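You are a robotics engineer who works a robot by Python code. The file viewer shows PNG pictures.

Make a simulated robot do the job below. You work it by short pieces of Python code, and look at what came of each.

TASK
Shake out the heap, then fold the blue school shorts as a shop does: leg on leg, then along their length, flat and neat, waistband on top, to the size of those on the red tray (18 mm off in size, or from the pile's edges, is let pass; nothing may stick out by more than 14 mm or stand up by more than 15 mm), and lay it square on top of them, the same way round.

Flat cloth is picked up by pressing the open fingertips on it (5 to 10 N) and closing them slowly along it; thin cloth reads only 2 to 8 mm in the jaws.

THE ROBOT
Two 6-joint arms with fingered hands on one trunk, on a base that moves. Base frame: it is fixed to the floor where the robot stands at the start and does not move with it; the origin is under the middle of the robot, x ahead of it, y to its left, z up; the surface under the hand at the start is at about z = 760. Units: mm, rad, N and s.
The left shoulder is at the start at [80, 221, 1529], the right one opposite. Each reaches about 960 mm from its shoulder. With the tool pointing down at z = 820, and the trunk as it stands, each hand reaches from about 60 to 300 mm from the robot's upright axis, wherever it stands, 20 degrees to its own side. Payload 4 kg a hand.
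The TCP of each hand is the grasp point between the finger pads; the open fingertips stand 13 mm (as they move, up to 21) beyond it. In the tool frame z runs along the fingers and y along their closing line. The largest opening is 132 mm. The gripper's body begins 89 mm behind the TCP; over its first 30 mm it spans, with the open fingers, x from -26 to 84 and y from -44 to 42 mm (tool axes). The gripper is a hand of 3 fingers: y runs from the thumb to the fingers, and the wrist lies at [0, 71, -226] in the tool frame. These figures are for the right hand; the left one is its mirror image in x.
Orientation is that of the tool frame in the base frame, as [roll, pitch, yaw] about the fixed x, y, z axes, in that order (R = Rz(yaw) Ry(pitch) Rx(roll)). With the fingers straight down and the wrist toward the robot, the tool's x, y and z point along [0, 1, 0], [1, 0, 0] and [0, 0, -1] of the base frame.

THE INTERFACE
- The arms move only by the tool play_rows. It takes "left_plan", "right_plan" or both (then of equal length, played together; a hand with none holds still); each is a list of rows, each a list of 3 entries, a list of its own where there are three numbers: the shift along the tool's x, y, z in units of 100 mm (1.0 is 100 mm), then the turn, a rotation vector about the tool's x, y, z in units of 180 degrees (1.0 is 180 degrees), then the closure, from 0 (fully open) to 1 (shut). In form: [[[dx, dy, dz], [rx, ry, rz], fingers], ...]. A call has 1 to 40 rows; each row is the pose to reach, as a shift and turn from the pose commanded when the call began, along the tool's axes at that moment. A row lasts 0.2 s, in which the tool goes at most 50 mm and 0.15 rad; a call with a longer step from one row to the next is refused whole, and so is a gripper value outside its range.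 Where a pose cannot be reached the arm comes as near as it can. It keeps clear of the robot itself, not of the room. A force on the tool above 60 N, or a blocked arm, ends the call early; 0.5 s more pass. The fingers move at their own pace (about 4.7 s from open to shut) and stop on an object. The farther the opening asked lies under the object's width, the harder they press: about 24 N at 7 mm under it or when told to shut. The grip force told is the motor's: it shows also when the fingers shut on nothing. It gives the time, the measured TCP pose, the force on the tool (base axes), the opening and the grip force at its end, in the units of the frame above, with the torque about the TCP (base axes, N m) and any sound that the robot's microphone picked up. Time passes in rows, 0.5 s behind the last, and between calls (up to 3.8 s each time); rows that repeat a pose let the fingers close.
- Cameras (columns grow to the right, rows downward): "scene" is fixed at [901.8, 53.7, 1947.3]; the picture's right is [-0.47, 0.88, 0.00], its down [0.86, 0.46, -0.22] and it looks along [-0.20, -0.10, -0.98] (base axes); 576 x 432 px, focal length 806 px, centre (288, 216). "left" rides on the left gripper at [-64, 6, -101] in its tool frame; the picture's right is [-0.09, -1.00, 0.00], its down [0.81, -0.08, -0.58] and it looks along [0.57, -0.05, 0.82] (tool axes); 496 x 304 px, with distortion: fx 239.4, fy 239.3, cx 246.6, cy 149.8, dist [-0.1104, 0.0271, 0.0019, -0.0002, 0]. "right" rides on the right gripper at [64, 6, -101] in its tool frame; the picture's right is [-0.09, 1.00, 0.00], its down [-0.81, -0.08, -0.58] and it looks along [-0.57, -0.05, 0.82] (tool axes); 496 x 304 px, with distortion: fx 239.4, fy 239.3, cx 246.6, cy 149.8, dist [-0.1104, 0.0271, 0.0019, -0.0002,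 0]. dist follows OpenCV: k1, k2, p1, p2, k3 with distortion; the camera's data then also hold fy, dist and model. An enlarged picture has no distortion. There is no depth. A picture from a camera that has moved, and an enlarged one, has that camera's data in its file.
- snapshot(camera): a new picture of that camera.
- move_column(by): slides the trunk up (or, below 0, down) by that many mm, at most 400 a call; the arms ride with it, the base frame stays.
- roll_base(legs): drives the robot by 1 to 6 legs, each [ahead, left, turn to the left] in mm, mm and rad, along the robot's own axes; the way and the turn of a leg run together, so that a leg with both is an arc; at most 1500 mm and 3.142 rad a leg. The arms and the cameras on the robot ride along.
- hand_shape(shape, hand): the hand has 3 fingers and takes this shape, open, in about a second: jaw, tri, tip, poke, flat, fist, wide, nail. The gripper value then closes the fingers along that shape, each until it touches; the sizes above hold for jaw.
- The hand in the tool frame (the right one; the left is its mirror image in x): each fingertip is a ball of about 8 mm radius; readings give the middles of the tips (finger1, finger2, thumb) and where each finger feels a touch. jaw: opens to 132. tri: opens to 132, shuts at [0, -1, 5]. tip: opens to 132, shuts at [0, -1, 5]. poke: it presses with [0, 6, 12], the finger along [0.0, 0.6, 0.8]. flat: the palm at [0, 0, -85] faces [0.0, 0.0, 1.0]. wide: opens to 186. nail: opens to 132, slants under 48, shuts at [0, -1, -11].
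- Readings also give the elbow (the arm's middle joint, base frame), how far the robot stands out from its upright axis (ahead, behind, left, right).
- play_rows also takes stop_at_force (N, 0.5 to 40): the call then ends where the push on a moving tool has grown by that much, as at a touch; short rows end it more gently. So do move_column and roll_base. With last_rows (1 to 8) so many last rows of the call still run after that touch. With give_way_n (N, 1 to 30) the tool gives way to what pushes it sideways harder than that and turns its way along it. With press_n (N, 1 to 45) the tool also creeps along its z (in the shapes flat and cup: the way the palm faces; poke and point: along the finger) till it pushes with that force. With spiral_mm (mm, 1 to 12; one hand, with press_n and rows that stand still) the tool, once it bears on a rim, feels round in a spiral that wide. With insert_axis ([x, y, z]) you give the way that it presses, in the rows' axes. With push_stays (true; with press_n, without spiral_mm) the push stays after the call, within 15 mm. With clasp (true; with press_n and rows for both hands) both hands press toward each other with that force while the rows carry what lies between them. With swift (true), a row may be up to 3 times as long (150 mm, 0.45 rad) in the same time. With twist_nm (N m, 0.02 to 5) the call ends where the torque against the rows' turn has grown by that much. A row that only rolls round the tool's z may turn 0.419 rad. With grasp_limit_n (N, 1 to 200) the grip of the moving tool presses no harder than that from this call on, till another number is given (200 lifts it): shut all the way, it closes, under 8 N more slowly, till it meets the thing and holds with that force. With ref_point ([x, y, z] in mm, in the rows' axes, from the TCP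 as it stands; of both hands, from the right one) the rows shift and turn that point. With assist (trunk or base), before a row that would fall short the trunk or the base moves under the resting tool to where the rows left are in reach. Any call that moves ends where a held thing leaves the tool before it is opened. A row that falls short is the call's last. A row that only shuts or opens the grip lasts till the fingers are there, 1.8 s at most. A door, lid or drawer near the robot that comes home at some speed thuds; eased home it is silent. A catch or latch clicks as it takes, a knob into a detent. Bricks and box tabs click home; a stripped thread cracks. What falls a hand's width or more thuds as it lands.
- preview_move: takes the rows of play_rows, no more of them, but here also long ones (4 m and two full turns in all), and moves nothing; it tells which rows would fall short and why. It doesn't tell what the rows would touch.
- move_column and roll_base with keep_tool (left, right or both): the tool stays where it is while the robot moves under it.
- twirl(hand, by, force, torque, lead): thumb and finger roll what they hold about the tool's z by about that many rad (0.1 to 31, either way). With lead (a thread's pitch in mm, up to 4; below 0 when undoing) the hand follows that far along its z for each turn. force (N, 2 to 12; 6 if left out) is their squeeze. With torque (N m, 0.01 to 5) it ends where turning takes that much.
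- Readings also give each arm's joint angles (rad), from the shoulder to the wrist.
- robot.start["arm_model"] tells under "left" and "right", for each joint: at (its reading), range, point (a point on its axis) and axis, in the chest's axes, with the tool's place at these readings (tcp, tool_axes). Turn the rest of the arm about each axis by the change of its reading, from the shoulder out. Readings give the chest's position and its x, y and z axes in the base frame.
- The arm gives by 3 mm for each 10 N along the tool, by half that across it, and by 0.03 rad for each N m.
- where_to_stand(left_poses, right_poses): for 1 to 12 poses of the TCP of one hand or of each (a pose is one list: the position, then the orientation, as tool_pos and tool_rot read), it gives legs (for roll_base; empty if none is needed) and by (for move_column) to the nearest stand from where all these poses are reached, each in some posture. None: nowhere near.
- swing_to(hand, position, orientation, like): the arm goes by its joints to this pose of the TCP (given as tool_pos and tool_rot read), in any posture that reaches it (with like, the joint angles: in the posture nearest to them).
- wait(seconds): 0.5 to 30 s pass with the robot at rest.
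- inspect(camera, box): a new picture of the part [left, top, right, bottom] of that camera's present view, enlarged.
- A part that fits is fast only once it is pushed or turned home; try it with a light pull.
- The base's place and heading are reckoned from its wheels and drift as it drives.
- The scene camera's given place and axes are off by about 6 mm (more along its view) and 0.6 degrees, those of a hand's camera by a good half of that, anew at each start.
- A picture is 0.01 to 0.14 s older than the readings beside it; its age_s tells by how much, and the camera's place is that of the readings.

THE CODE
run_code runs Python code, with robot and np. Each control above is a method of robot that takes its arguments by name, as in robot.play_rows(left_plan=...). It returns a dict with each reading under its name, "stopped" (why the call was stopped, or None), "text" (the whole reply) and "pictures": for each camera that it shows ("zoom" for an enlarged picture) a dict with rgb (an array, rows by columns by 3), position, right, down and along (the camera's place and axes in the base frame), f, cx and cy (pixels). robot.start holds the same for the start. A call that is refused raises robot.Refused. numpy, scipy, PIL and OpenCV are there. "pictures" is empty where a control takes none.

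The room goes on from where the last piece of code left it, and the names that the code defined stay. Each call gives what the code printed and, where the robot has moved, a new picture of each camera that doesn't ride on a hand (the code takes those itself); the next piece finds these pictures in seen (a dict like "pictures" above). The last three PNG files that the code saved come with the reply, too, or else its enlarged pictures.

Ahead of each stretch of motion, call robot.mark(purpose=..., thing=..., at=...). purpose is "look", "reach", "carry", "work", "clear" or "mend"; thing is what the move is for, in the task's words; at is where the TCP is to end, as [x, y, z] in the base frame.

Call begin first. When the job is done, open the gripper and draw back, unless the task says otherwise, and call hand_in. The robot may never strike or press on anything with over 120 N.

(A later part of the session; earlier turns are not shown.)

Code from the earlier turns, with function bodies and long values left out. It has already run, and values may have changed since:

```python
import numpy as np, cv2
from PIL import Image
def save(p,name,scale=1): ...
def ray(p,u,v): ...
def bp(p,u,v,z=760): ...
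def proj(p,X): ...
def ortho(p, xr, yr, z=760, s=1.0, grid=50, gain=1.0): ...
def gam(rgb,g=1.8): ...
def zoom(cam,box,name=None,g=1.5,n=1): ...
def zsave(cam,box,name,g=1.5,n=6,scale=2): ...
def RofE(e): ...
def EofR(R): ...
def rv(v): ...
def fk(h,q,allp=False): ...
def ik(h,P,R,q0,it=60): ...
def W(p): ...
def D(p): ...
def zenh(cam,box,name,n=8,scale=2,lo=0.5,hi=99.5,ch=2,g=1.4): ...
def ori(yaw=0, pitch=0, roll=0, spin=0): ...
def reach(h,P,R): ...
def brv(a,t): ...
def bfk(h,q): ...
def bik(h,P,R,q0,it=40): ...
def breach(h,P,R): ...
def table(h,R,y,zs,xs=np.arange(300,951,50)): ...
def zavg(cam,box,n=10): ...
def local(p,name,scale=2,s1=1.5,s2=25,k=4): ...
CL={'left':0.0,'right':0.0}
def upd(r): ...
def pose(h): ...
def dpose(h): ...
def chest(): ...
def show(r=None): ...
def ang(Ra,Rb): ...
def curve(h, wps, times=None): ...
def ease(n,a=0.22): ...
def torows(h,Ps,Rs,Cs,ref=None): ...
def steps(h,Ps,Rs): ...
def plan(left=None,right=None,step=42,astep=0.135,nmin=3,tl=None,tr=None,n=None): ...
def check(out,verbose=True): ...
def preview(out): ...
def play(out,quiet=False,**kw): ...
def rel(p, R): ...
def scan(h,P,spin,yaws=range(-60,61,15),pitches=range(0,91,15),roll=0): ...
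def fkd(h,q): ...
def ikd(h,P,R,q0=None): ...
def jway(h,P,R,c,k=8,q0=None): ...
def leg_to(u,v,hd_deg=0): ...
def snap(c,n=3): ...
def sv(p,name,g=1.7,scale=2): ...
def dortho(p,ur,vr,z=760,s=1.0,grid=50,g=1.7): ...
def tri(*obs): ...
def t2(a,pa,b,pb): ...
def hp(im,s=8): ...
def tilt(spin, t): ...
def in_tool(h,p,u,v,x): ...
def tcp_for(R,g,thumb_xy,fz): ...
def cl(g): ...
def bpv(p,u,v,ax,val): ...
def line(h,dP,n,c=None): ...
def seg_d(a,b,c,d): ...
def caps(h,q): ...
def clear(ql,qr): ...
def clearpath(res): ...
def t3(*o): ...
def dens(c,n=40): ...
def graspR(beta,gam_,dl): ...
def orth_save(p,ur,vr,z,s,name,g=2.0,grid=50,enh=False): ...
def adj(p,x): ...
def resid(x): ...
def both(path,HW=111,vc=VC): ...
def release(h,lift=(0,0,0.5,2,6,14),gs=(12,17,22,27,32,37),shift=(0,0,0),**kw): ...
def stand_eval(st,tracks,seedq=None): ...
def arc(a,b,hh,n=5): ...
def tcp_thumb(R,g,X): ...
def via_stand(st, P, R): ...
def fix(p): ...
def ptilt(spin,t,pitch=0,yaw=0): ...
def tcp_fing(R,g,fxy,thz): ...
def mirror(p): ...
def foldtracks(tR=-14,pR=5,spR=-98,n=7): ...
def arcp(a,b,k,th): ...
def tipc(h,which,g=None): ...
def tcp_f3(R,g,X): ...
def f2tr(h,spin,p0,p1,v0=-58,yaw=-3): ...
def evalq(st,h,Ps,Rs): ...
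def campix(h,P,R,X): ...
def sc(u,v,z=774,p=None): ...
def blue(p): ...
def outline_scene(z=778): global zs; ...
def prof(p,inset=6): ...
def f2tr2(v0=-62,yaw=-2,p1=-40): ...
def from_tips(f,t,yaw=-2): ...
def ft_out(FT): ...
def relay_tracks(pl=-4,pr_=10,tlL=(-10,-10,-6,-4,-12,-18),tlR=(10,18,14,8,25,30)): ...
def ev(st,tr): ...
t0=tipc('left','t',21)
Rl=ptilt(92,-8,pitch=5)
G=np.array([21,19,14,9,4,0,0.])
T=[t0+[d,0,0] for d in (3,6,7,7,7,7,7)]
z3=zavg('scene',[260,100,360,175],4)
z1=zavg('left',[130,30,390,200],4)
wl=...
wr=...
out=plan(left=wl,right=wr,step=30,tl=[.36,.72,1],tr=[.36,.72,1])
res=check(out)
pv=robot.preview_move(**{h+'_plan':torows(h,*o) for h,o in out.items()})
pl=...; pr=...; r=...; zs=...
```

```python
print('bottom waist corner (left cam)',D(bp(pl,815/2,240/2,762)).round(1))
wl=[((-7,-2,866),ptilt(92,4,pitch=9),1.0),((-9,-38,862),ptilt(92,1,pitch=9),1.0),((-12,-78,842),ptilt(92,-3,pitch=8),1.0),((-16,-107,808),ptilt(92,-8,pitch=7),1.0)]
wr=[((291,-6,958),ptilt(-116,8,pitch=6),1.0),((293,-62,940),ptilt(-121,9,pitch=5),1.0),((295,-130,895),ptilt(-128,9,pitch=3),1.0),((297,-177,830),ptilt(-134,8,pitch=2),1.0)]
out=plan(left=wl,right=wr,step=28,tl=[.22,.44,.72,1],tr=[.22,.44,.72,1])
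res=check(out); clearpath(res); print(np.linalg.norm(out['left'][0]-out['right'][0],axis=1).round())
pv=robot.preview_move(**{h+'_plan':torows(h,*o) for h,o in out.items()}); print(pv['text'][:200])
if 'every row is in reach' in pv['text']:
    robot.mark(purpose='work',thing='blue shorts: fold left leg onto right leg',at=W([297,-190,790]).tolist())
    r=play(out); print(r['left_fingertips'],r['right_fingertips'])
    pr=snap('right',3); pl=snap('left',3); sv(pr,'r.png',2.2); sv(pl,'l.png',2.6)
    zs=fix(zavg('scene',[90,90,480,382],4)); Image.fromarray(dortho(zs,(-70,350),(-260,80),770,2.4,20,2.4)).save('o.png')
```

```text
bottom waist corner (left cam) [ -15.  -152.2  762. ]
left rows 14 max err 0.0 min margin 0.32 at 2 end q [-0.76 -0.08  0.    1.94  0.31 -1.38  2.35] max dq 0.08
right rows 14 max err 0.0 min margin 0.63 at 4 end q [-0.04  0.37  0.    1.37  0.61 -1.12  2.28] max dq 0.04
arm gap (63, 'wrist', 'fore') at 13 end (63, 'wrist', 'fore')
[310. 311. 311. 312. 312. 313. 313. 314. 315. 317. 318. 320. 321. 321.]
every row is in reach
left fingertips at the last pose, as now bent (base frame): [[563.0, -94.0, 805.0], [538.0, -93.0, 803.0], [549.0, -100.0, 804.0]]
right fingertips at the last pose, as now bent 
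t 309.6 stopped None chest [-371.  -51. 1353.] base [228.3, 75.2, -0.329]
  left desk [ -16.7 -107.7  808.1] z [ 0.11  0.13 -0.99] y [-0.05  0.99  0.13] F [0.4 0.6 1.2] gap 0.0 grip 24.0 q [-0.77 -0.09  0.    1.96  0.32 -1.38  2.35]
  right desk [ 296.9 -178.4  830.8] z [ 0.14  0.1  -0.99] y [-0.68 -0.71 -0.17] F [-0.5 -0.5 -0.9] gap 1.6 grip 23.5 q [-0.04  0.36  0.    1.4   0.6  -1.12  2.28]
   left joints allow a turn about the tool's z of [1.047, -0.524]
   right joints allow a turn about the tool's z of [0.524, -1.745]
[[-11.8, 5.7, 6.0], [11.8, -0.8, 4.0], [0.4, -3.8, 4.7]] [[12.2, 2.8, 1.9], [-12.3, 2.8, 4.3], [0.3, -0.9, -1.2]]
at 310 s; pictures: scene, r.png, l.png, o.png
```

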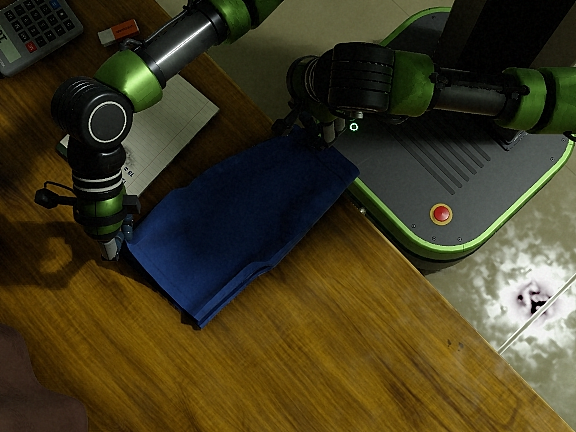

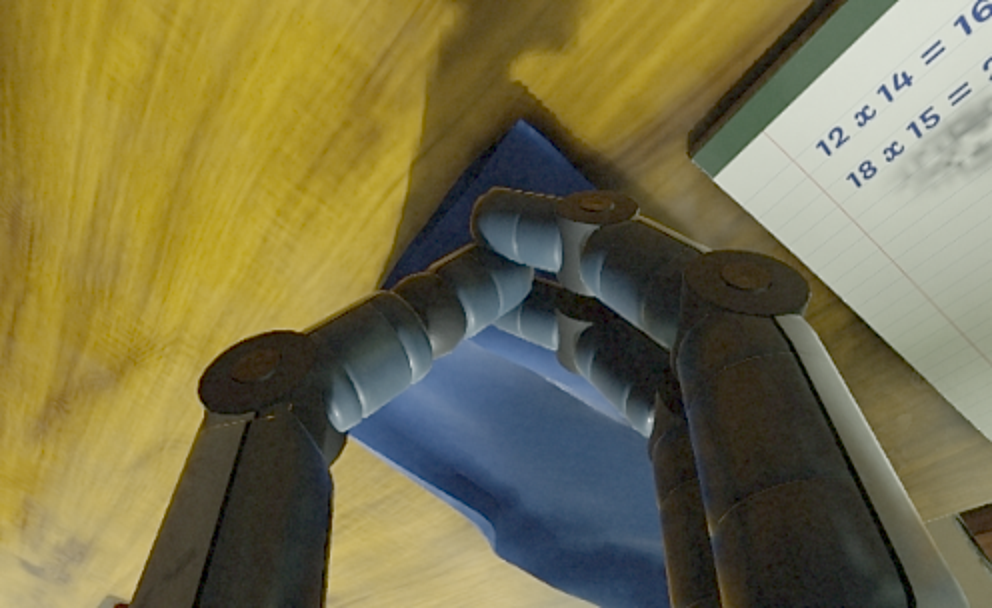

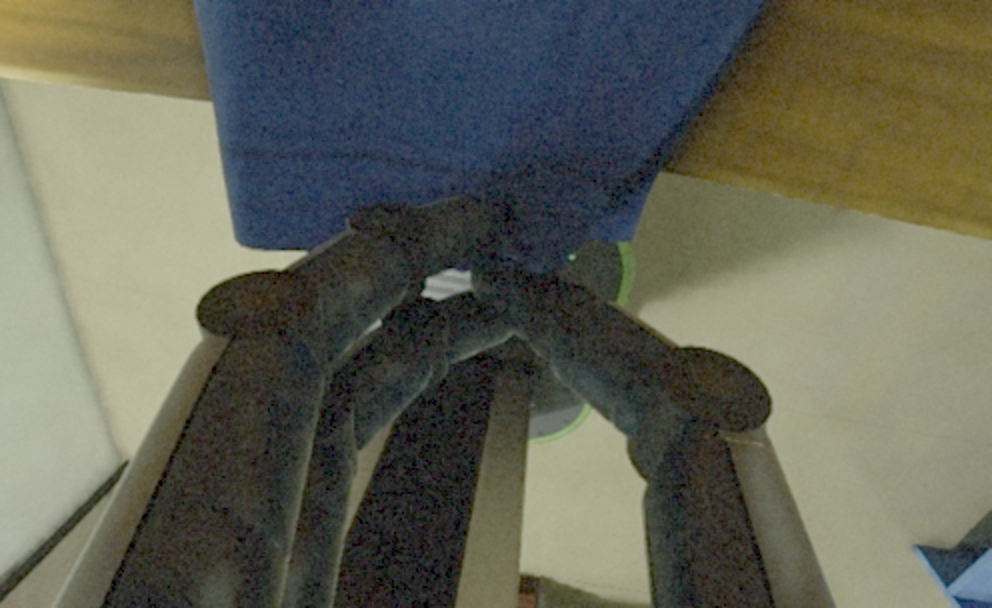

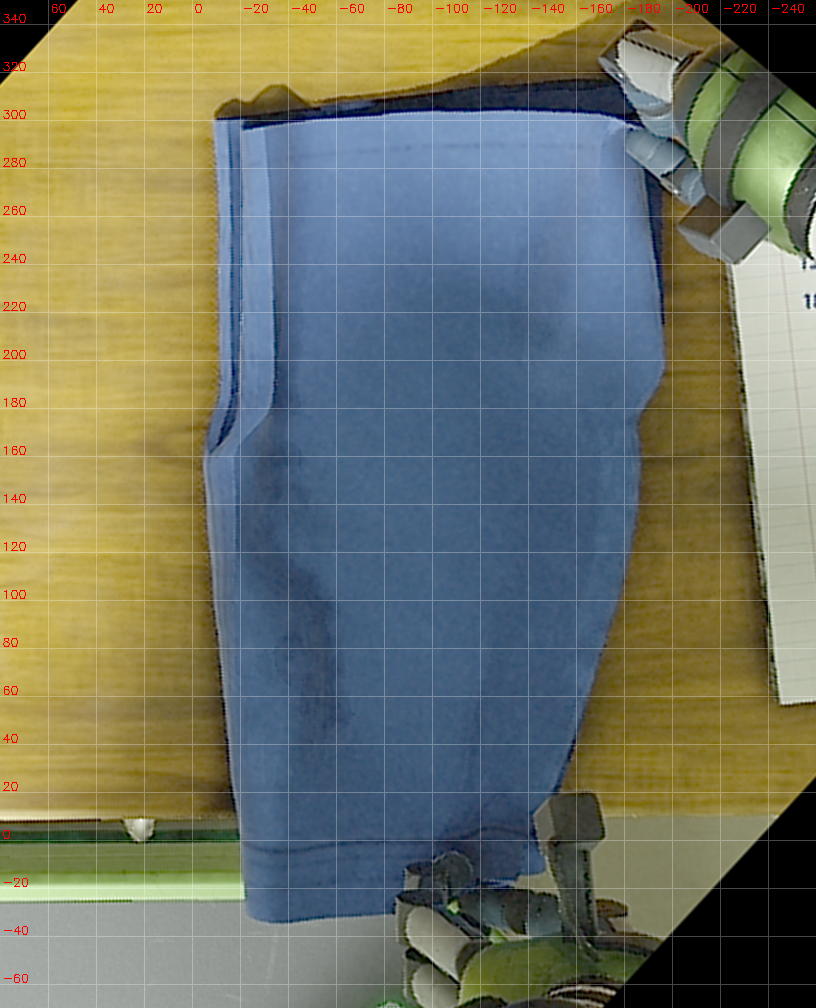

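```python
z2=zavg('scene',[165,255,285,345],4); sv(z2,'s.png',2.3)
z1=zavg('left',[90,40,350,200],5); sv(z1,'l2.png',3.0)
print('bottom waist corner',D(bp(pl,634/2,240/2,762)).round(1),'top corner',D(bp(pl,557/2,270/2,812)).round(1),'fold end',[D(bp(pl,240/2,245/2,z_)).round(1).tolist() for z_ in (765,775)])
print('bottom hem corner',D(bp(pr,521/2,118/2,764)).round(1))
```

```text
bottom waist corner [ -15.  -150.4  762. ] top corner [  -8.9 -122.9  812. ] fold end [[-41.2, -10.6, 765.0], [-36.0, -17.5, 775.0]]
bottom hem corner [ 314.6 -195.5  764. ]
at 310 s; pictures: s.png, l2.png
```

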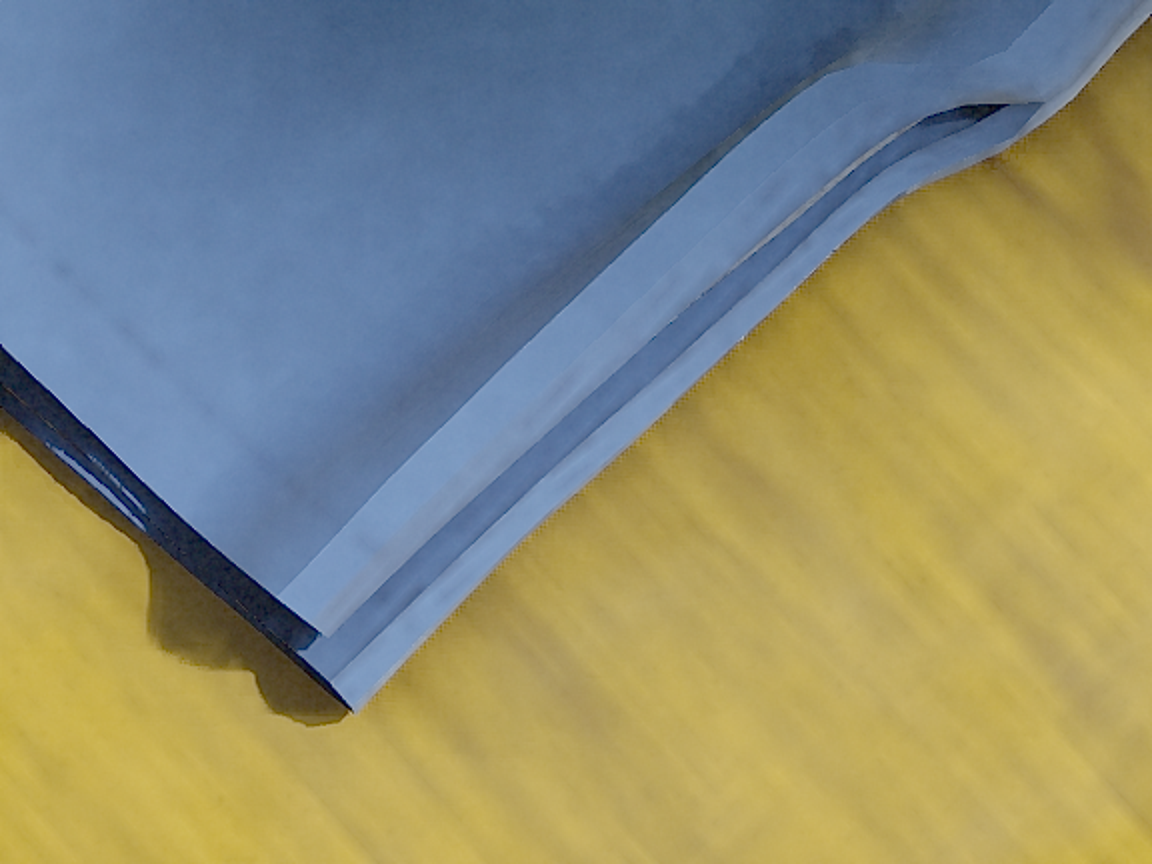

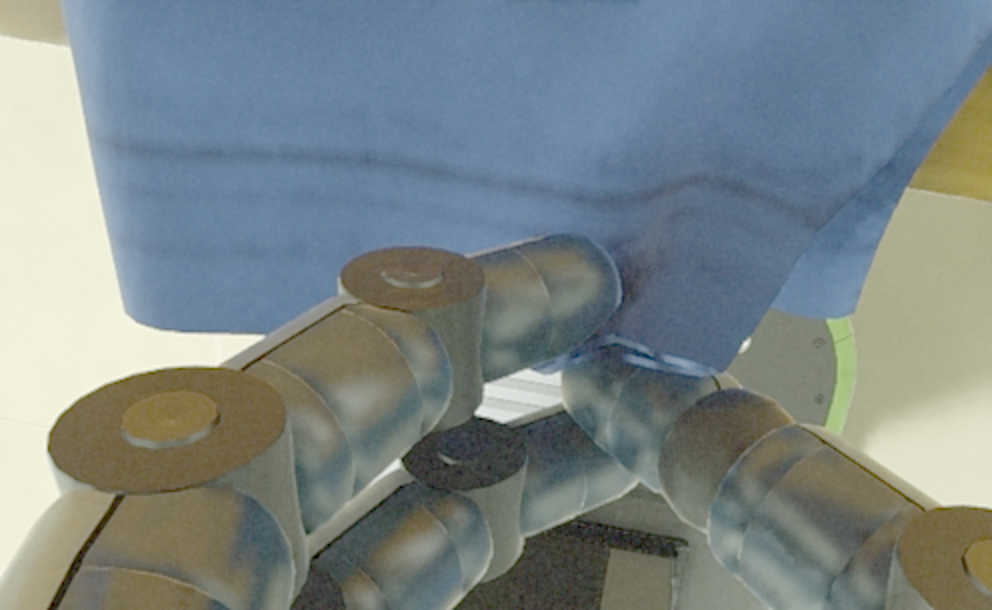

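```python
RLe=ptilt(92,-8,pitch=7); RRe=ptilt(-136,-2,pitch=2)
out=plan(left=[((-18,-116,788),RLe,1.0)],right=[((299,-185,806),ptilt(-135,4,pitch=2),1.0),((301,-188,786),RRe,1.0)],step=14)
res=check(out); clearpath(res)
r=play(out)
pr=snap('right',2); pl=snap('left',3); sv(pr,'r.png',2.2); sv(pl,'l.png',2.6)
zs=fix(zavg('scene',[90,90,480,382],4)); Image.fromarray(dortho(zs,(-70,350),(-260,80),770,2.4,20,2.4)).save('o.png')
```

```text
left rows 6 max err 0.0 min margin 0.63 at 0 end q [-0.78 -0.08  0.    1.88  0.31 -1.32  2.35] max dq 0.01
right rows 6 max err 0.0 min margin 0.67 at 5 end q [-0.07  0.47  0.    1.15  0.46 -1.09  2.33] max dq 0.05
arm gap (57, 'wrist', 'fore') at 5 end (57, 'wrist', 'fore')
t 311.2 stopped None chest [-371.  -51. 1353.] base [228.3, 75.2, -0.329]
  left desk [ -17.5 -115.7  788.2] z [ 0.11  0.14 -0.98] y [-0.05  0.99  0.13] F [ 0.5 -0.   1.4] gap 0.0 grip 24.1 q [-0.79 -0.08  0.    1.89  0.3  -1.32  2.36]
  right desk [ 300.8 -186.9  786.1] z [ 0.01 -0.03 -1.  ] y [-0.72 -0.69  0.01] F [ 0.7 -0.4 -0.1] gap 1.2 grip 24.5 q [-0.08  0.45  0.    1.18  0.45 -1.1   2.35]
   left joints allow a turn about the tool's z of [1.047, -0.524]
   right joints allow a turn about the tool's z of [0.524, -1.396]
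at 311 s; pictures: scene, r.png, l.png, o.png
```

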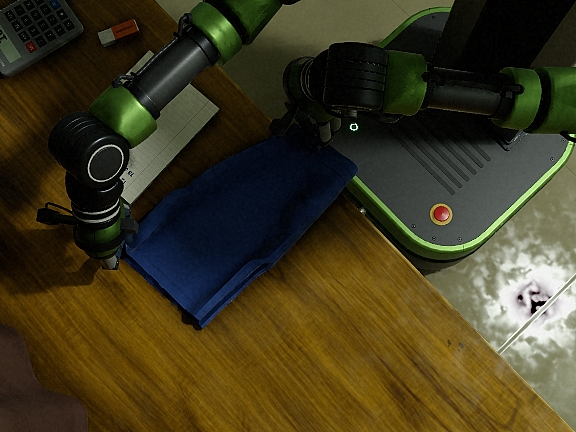

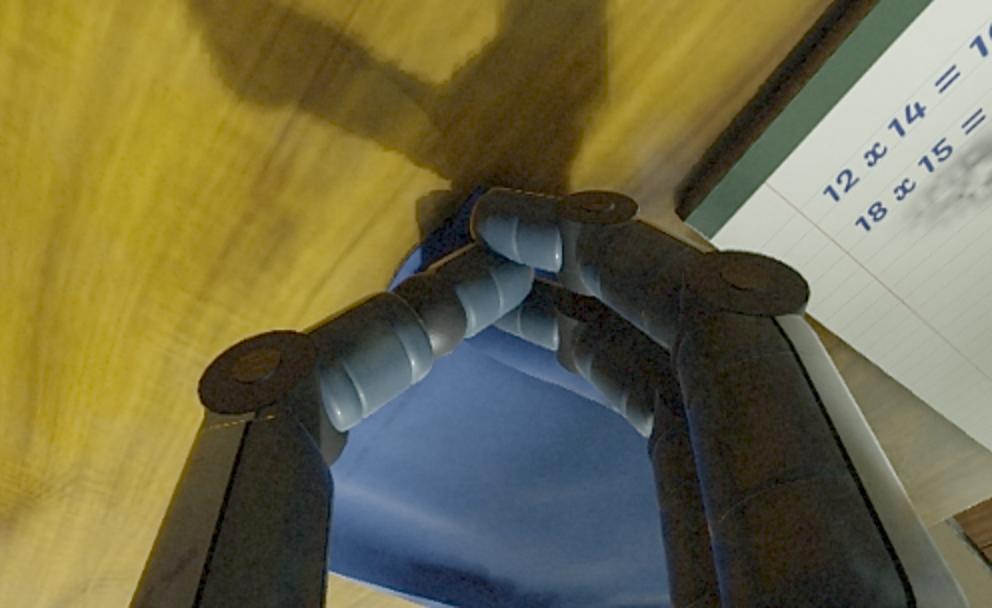

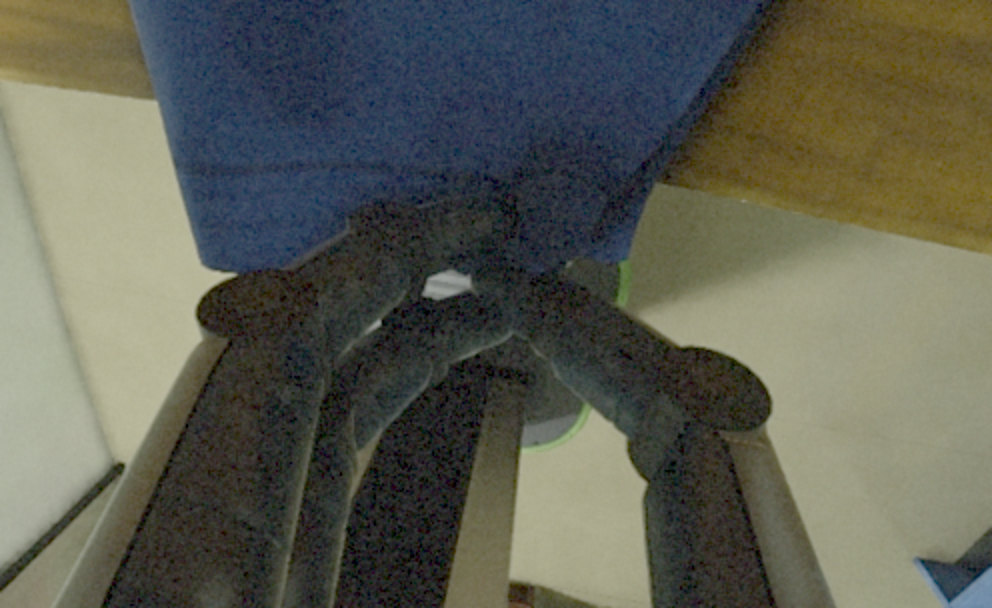

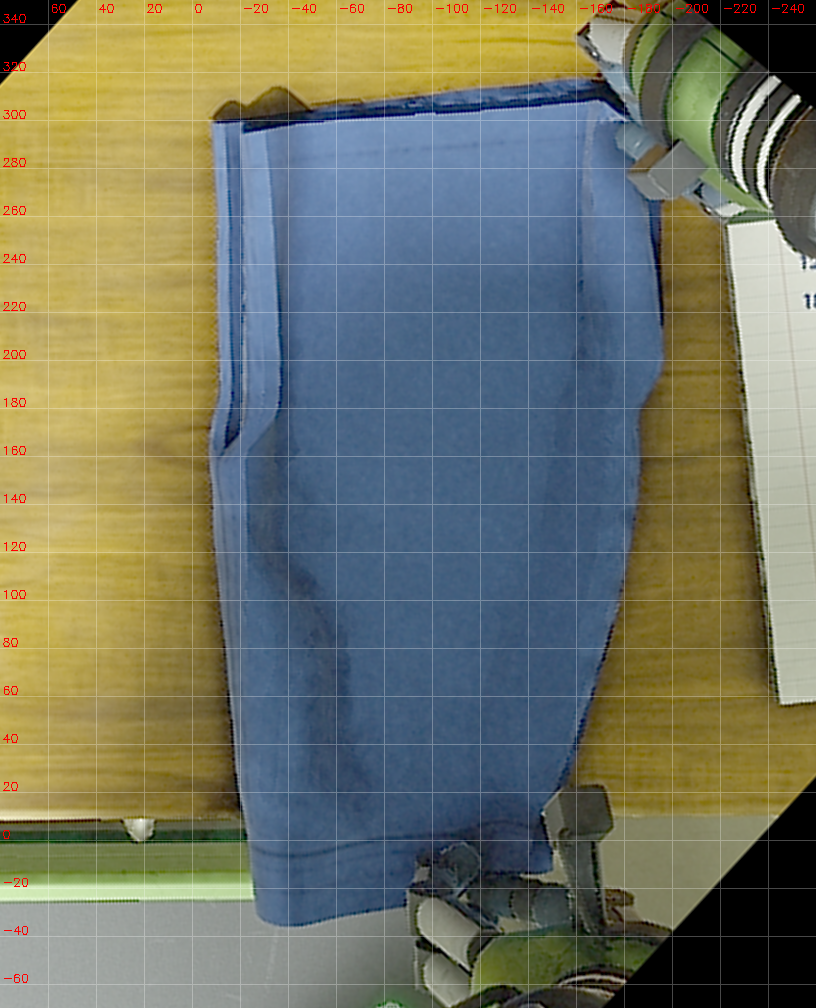

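```python
Pl,Rl=dpose('left'); Pr_,Rr_=dpose('right')
G=np.array([5,10.5,16,21,26,26,26,26.])
dL=np.array([(0,0,0),(-1,0,0),(-4,0,0),(-10,0,1),(-17,0,4),(-23,2,12),(-27,5,24),(-29,8,36)],float)
dR=np.array([(1,1,0),(3,3,0),(5,5,1),(7,7,3),(9,9,8),(10,10,16),(10,10,26),(8,10,36)],float)
out={'left':(Pl+dL,np.array([Rl]*8),np.array([cl(g) for g in G])),'right':(Pr_+dR,np.array([Rr_]*8),np.array([cl(g) for g in np.minimum(G,21)]))}
res=check(out); clearpath(res)
robot.mark(purpose='clear',thing='blue shorts: let go of both corners',at=W(Pr_+dR[-1]).tolist())
r=play(out)
pr=snap('right',2); pl=snap('left',3); sv(pr,'r.png',2.2); sv(pl,'l.png',2.6)
zs=fix(zavg('scene',[90,90,480,382],4)); Image.fromarray(dortho(zs,(-70,350),(-260,80),770,2.4,20,2.4)).save('o.png')
```

```text
left rows 8 max err 0.0 min margin 0.53 at 7 end q [-0.83 -0.13  0.    2.04  0.28 -1.41  2.42] max dq 0.04
right rows 8 max err 0.0 min margin 0.60 at 7 end q [-0.09  0.49  0.    1.21  0.42 -1.16  2.4 ] max dq 0.04
arm gap (48, 'wrist', 'upper') at 7 end (48, 'wrist', 'upper')
t 313.3 stopped None chest [-371.  -51. 1353.] base [228.3, 75.2, -0.329]
  left desk [ -47.3 -107.7  823.9] z [ 0.12  0.15 -0.98] y [-0.06  0.99  0.14] F [-0.6 -0.3  0.7] gap 26.1 grip 0.1 q [-0.84 -0.13  0.    2.05  0.26 -1.4   2.44]
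  right desk [ 308.6 -177.1  821.9] z [ 0.01 -0.03 -1.  ] y [-0.72 -0.69  0.01] F [ 0.1 -0.2 -0.7] gap 20.7 grip 0.0 q [-0.09  0.48  0.    1.24  0.42 -1.17  2.41]
   left joints allow a turn about the tool's z of [0.873, -0.349]
   right joints allow a turn about the tool's z of [0.349, -1.571]
at 313 s; pictures: scene, r.png, l.png, o.png
```

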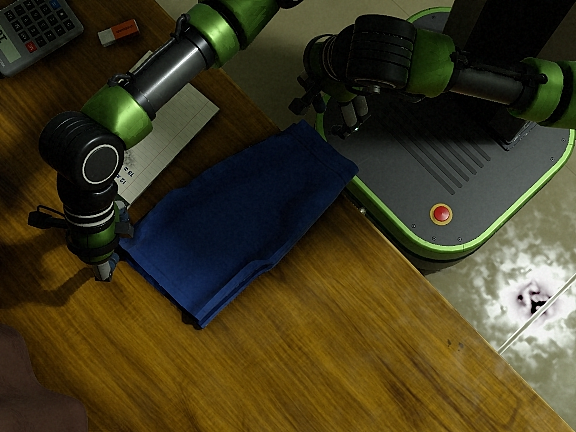

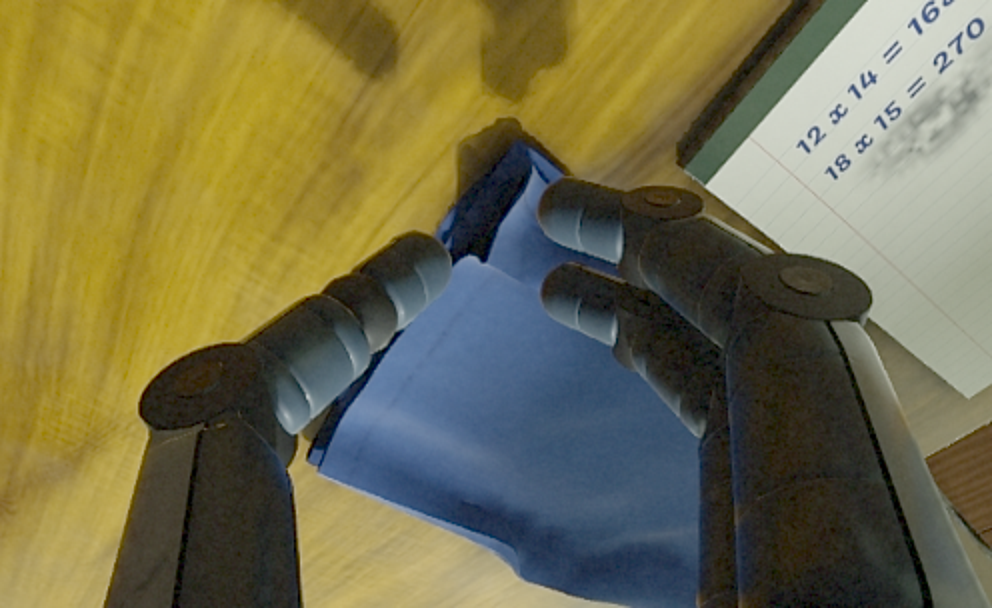

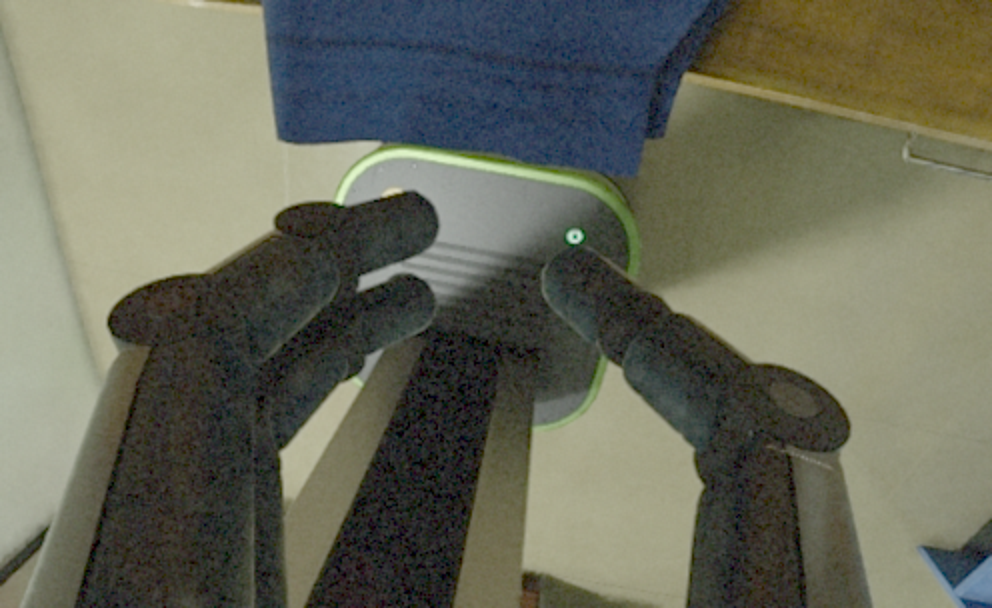

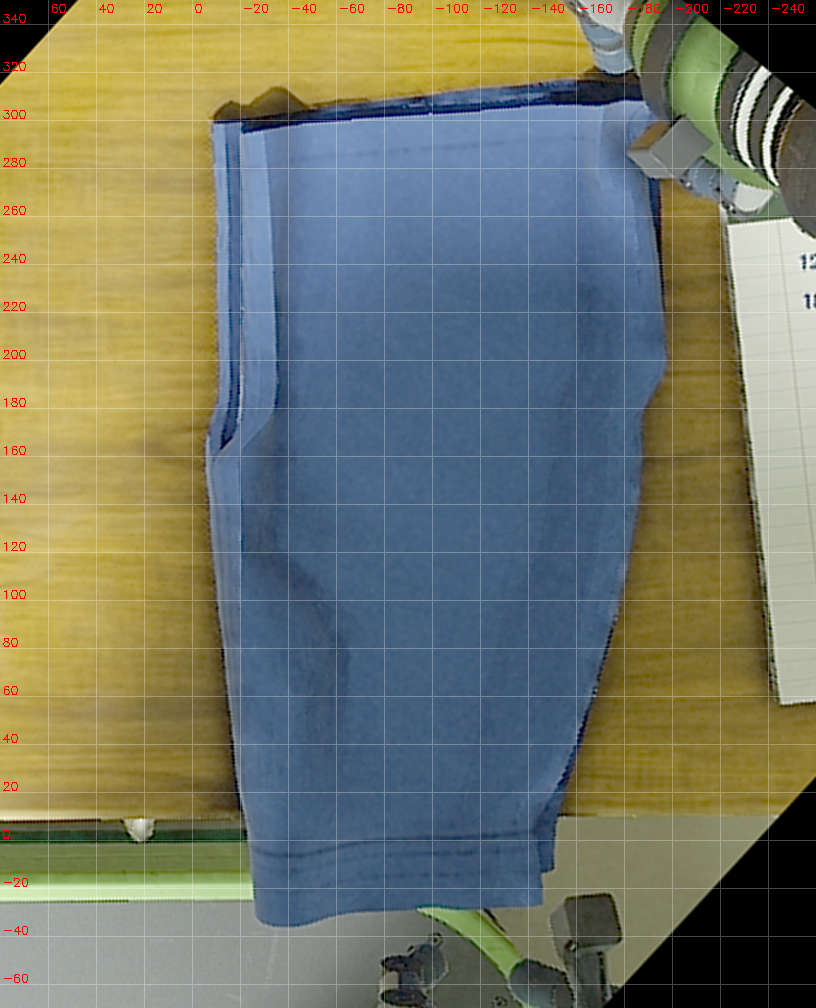

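```python
zs=fix(zavg('scene',[90,90,480,382],4)); Image.fromarray(dortho(zs,(-70,350),(-260,80),770,2.4,20,2.4)).save('o.png')
pl=snap('left',3); pr=snap('right',3)
sv(pl,'l.png',1.6); sv(pr,'r.png',1.6)
show()
import inspect as _i
```

```text
t 313.3 stopped None chest [-371.  -51. 1353.] base [228.3, 75.2, -0.329]
  left desk [ -47.3 -107.7  823.9] z [ 0.12  0.15 -0.98] y [-0.06  0.99  0.14] F [-0.6 -0.3  0.7] gap 26.1 grip 0.1 q [-0.84 -0.13  0.    2.05  0.26 -1.4   2.44]
  right desk [ 308.6 -177.1  821.9] z [ 0.01 -0.03 -1.  ] y [-0.72 -0.69  0.01] F [ 0.1 -0.2 -0.7] gap 20.7 grip 0.0 q [-0.09  0.48  0.    1.24  0.42 -1.17  2.41]
   left joints allow a turn about the tool's z of [0.873, -0.349]
   right joints allow a turn about the tool's z of [0.349, -1.571]
at 313 s; pictures: o.png, l.png, r.png
```

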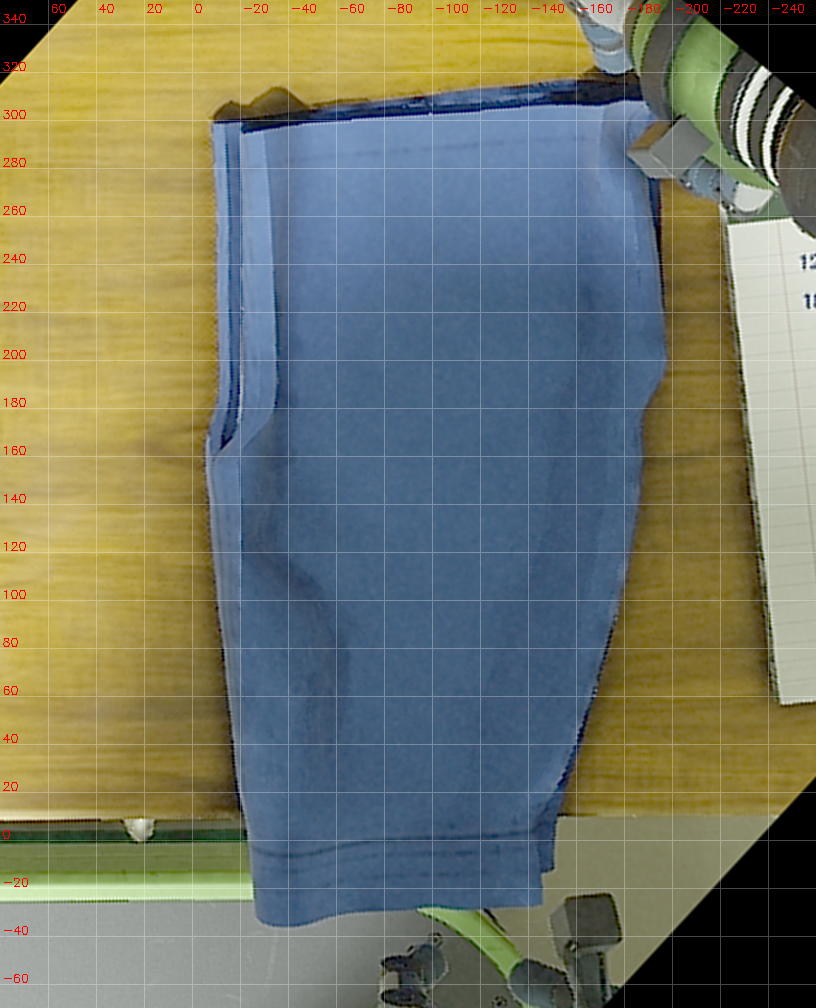

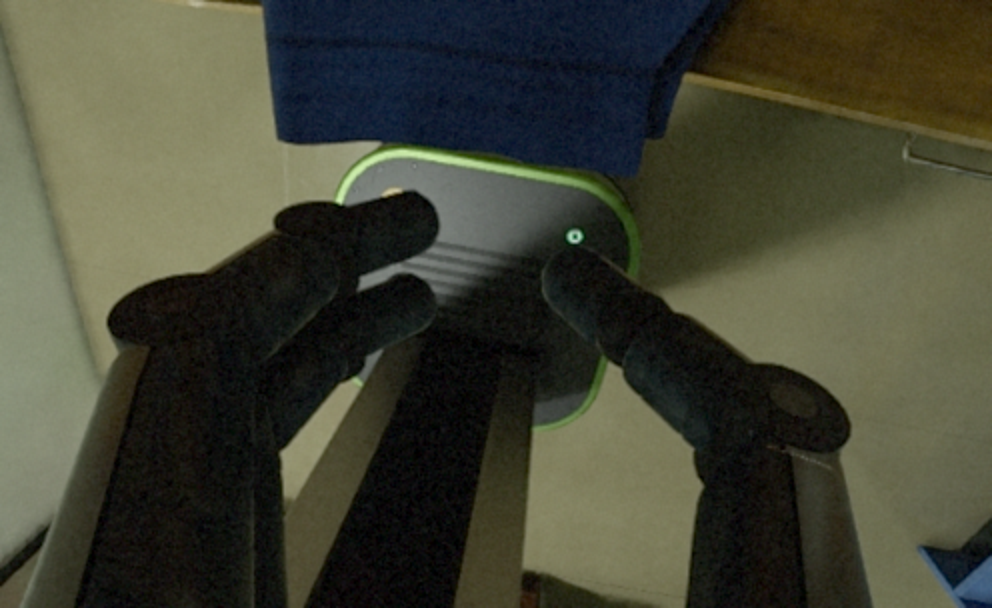

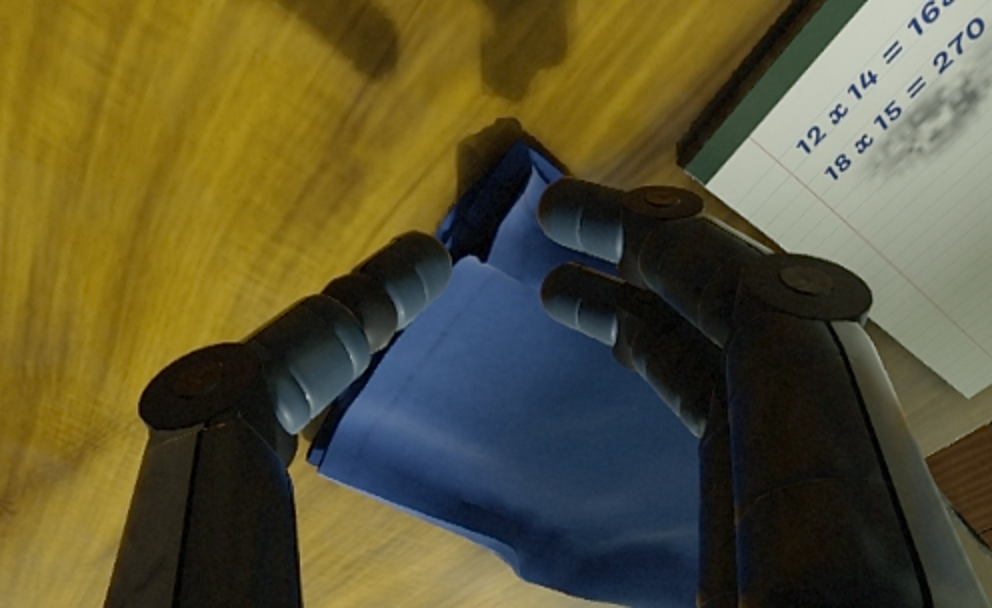

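```python
zl=zavg('left',[110,0,380,110],3)
im=np.clip((zl['rgb']/255.)**(1/2.2)*255,0,255).astype('uint8'); Image.fromarray(im).save('l.png'); print(im.shape)
zz=fix(zavg('scene',[150,100,330,260],4)); Image.fromarray(dortho(zz,(-60,60),(-180,0),770,5,10,2.4)).save('o.png')
```

```text
(305, 496, 3)
at 313 s; pictures: l.png, o.png
```

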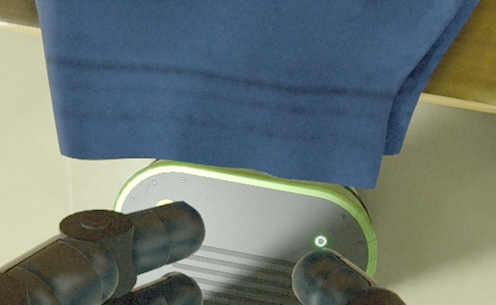

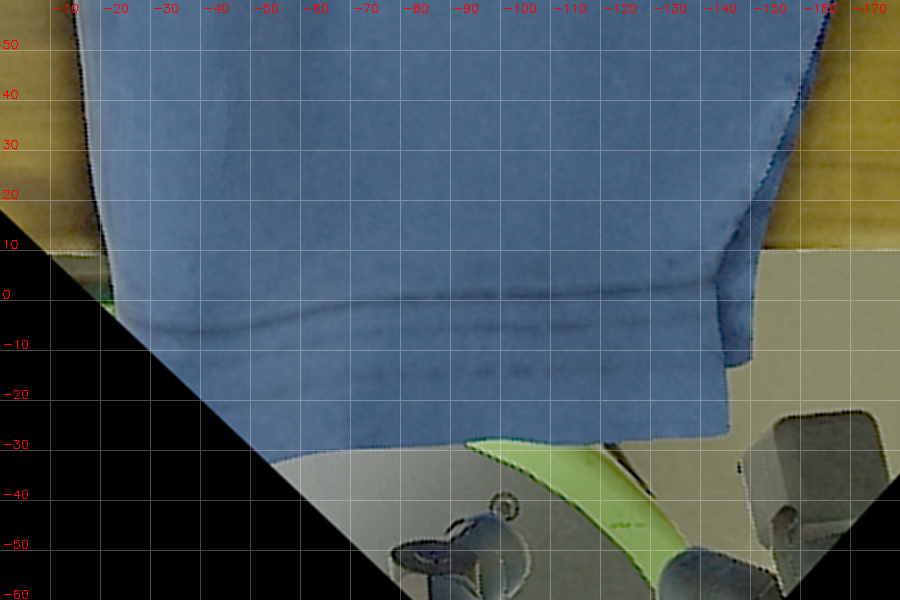

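```python
print('upper R',t3(sc(-27,-145.5,770),(zl,(374*2,188*2))))
print('lower R',t3(sc(-12.5,-150.5,770),(zl,(401*2,153*2))))
print('upper L',t3(sc(-33,-27,770),(zl,(61*2,154*2))))
```

```text
upper R (array([ -23.7, -143.3,  781.2]), [0.8, 0.8])
lower R (array([ -10.7, -149.5,  777.1]), [0.8, 0.8])
upper L (array([-31.3, -25.7, 778.5]), [0.4, 0.4])
at 313 s; pictures: none, as the robot has not moved
```

```python
RL=ori(spin=92); RR=ori(spin=-136)
outA=plan(left=[((10,-70,822),RL,cl(20)),((68,-38,800),RL,cl(14)),((70,-35,776),RL,cl(14))],
          right=[((302,-174,815),RR,cl(18)),((294,-171,798),RR,cl(14)),((294,-171,776),RR,cl(14))],step=26,tl=[0.35,0.7,1],tr=[0.35,0.7,1])
res=check(outA); clearpath(res); preview(outA)
print(outA['left'][0].round())
for P,R,h in (((232,-30,776),RL,'left'),((190,-172,776),ori(spin=-110),'right'),((190,-172,776),RR,'right')):
    print(h,evalq((-371,-51,0,1353),h,[P],[R]))
```

```text
left rows 13 max err 0.0 min margin 0.48 at 6 end q [-0.35  0.02  0.    1.73  0.64 -1.46  1.98] max dq 0.09
right rows 13 max err 0.0 min margin 0.60 at 0 end q [-0.09  0.46  0.    1.13  0.48 -1.06  2.35] max dq 0.02
arm gap (51, 'wrist', 'upper') at 0 end (137, 'palm', 'fore')
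every row is in reach
left fingertips at the last pose, as now bent (base frame): [[673.0, -40.0, 771.0], [650.0, -33.0, 771.0], [649.0, -78.0, 772.0]]
right fingertips at the last pose, as now bent (base frame): [[810.0, -277.0, 771.0], [801.0, -255.0, 771.0], [840.0, -250.0, 772.0]]
[[ -44. -106.  824.]
 [ -36. -100.  824.]
 [ -22.  -90.  823.]
 [  -6.  -80.  823.]
 [  10.  -70.  822.]
 [  30.  -59.  819.]
 [  50.  -48.  812.]
 [  65.  -40.  804.]
 [  69.  -37.  797.]
 [  69.  -36.  789.]
 [  70.  -35.  782.]
 [  70.  -35.  778.]
 [  70.  -35.  776.]]
left (array([[-0.24123   ,  0.45285054,  0.        ,  1.13176635,  0.67819974,
        -1.40826699,  1.79568932]]), array([0.59886301]))
right (array([[-0.07249873,  0.21874216,  0.        ,  1.47529359,  0.63684617,
        -1.40612931,  1.97975926]]), array([0.60100069]))
right (array([[-0.11642215,  0.15025239,  0.        ,  1.56518265,  0.43786341,
        -1.1676641 ,  2.43136128]]), array([0.57060872]))
at 313 s; pictures: scene
```

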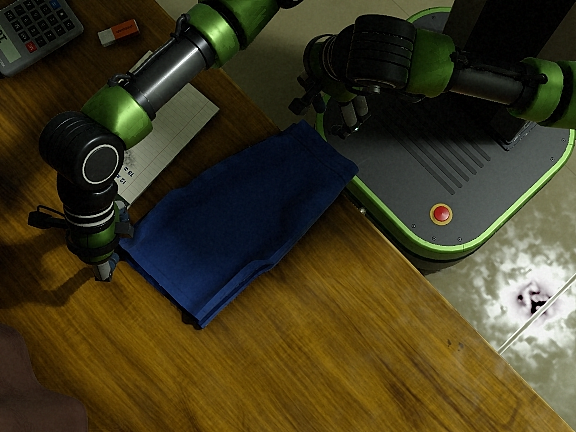

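```python
robot.mark(purpose='work',thing='blue school shorts (press the first fold flat)',at=[float(x) for x in W([70,-35,776])])
r=play(outA)
pl=snap('left',2); pr=snap('right',2); sv(pl,'l.png',1.8); sv(pr,'r.png',1.8)
```

```text
t 316.5 stopped None chest [-372.  -51. 1353.] base [228.3, 75.2, -0.329]
  left desk [ 70.4 -35.5 778. ] z [ 0.   -0.01 -1.  ] y [-0.04  1.   -0.01] F [-0.9  0.   6.8] gap 13.7 grip 0.1 q [-0.36  0.01  0.    1.75  0.64 -1.46  1.99]
  right desk [ 294.4 -170.6  778.7] z [-0.01  0.   -1.  ] y [-0.72 -0.7   0.  ] F [-0.3 -0.   4.4] gap 14.8 grip 0.0 q [-0.09  0.45  0.    1.16  0.47 -1.08  2.35]
   left joints allow a turn about the tool's z of [0.873, -0.873]
   right joints allow a turn about the tool's z of [0.349, -1.396]
at 317 s; pictures: scene, l.png, r.png
```

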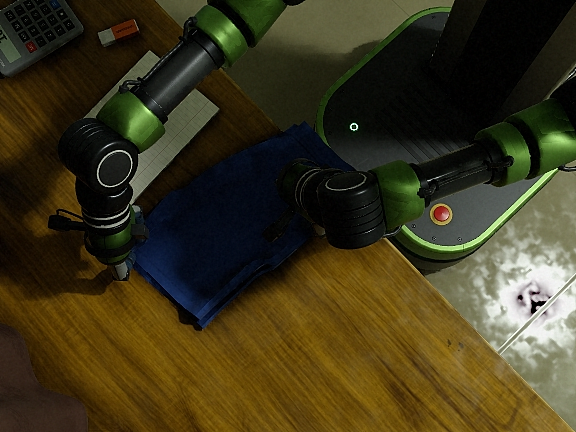

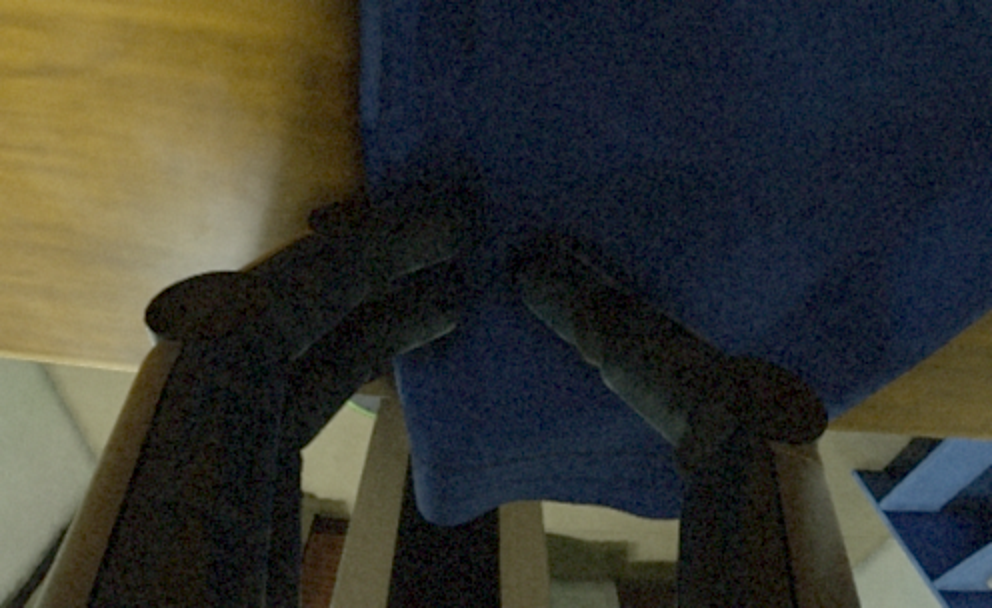

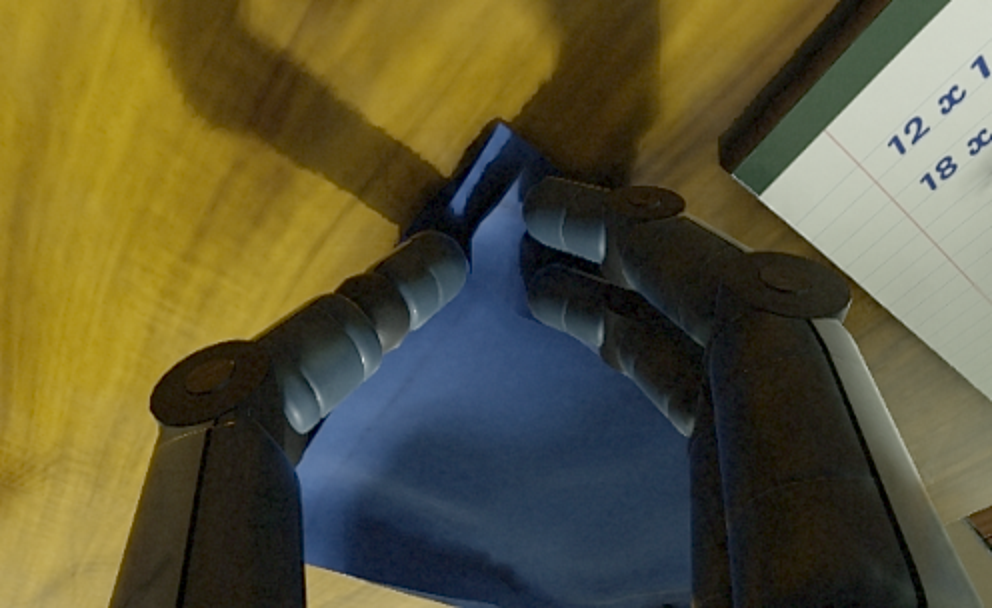

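```python
RR2=ori(spin=-115)
outB=plan(left=[((72,-36,800),RL,cl(14)),((150,-42,815),RL,cl(14)),((228,-46,800),RL,cl(14)),((232,-37,774.5),RL,cl(14))],
          right=[((293,-171,798),RR,cl(14)),((245,-169,810),ori(spin=-125),cl(14)),((196,-168,798),RR2,cl(14)),((194,-169,775),RR2,cl(14))],step=36,tl=[0.22,0.47,0.72,1],tr=[0.22,0.47,0.72,1])
res=check(outB); clearpath(res); preview(outB); print(outB['left'][0].round())
```

```text
left rows 15 max err 0.0 min margin 0.46 at 5 end q [-0.26  0.47  0.    1.11  0.68 -1.39  1.8 ] max dq 0.15
right rows 15 max err 0.0 min margin 0.61 at 9 end q [-0.08  0.22  0.    1.47  0.61 -1.35  2.06] max dq 0.09
arm gap (-1, 'th', 'th') at 9 end (11, 'th', 'th')
every row is in reach
left fingertips at the last pose, as now bent (base frame): [[823.0, -101.0, 767.0], [800.0, -94.0, 767.0], [802.0, -126.0, 768.0]]
right fingertips at the last pose, as now bent (base frame): [[726.0, -243.0, 766.0], [709.0, -226.0, 767.0], [739.0, -212.0, 768.0]]
[[ 70. -36. 780.]
 [ 70. -36. 784.]
 [ 71. -36. 791.]
 [ 72. -36. 799.]
 [ 82. -37. 805.]
 [112. -39. 812.]
 [146. -42. 815.]
 [177. -44. 813.]
 [210. -45. 807.]
 [228. -46. 800.]
 [230. -45. 794.]
 [231. -43. 786.]
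 [232. -40. 780.]
 [232. -38. 776.]
 [232. -37. 774.]]
at 317 s; pictures: scene
```

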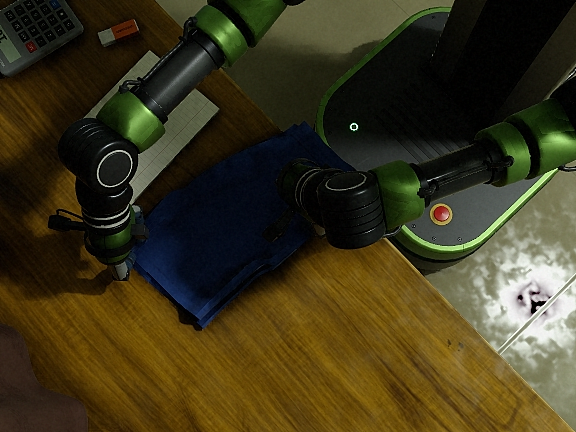

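```python
outB=plan(left=[((72,-34,800),RL,cl(14)),((155,-28,816),RL,cl(14)),((236,-44,800),RL,cl(14)),((240,-37,774.5),RL,cl(14))],
          right=[((293,-173,798),RR,cl(14)),((225,-190,810),ori(spin=-125),cl(14)),((162,-170,798),RR2,cl(14)),((160,-168,775),RR2,cl(14))],step=36,tl=[0.22,0.47,0.72,1],tr=[0.22,0.47,0.72,1])
res=check(outB); clearpath(res); print([clear(a,b)[0] for a,b in zip(res['left'],res['right'])])
```

```text
left rows 15 max err 0.0 min margin 0.45 at 6 end q [-0.25  0.49  0.    1.07  0.68 -1.38  1.79] max dq 0.17
right rows 15 max err 0.0 min margin 0.59 at 9 end q [-0.09  0.13  0.    1.59  0.6  -1.37  2.08] max dq 0.12
arm gap (18, 'th', 'th') at 8 end (40, 'th', 'th')
[137, 136, 135, 133, 135, 114, 86, 47, 18, 32, 35, 37, 39, 40, 40]
at 317 s; pictures: none, as the robot has not moved
```

```python
outB=plan(left=[((72,-34,800),RL,cl(14)),((175,-12,816),RL,cl(14)),((238,-42,800),RL,cl(14)),((240,-37,774.5),RL,cl(14))],
          right=[((293,-173,798),RR,cl(14)),((215,-192,810),ori(spin=-125),cl(14)),((162,-171,798),RR2,cl(14)),((160,-168,775),RR2,cl(14))],step=38,tl=[0.22,0.49,0.74,1],tr=[0.22,0.49,0.74,1])
res=check(outB); g=[clear(a,b)[0] for a,b in zip(res['left'],res['right'])]; print(g)
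if min(g)>=30:
    robot.mark(purpose='work',thing='blue school shorts (press the leg edges flat)',at=[float(x) for x in W([240,-37,775])])
    r=play(outB)
    pl=snap('left',2); pr=snap('right',2); sv(pl,'l.png',1.8); sv(pr,'r.png',1.8)
```

```text
left rows 17 max err 0.0 min margin 0.43 at 7 end q [-0.25  0.49  0.    1.07  0.68 -1.38  1.79] max dq 0.13
right rows 17 max err 0.0 min margin 0.59 at 11 end q [-0.09  0.13  0.    1.59  0.6  -1.37  2.08] max dq 0.12
[137, 136, 135, 134, 134, 132, 116, 91, 62, 33, 31, 36, 37, 38, 39, 40, 40]
t 320.6 stopped None chest [-373.  -51. 1353.] base [228.3, 75.1, -0.329]
  left desk [240.4 -39.  777.1] z [ 0.   -0.01 -1.  ] y [-0.04  1.   -0.01] F [-2.1 -1.8 12.5] gap 13.7 grip 0.1 q [-0.26  0.48  0.    1.1   0.68 -1.39  1.8 ]
  right desk [ 160.2 -168.1  776.8] z [ 0.01  0.01 -1.  ] y [-0.42 -0.91 -0.01] F [ 0.2 -1.1  9.3] gap 14.4 grip 0.2 q [-0.09  0.11  0.    1.62  0.61 -1.36  2.08]
   left joints allow a turn about the tool's z of [1.222, -1.047]
   right joints allow a turn about the tool's z of [0.698, -1.047]
at 321 s; pictures: scene, l.png, r.png
```

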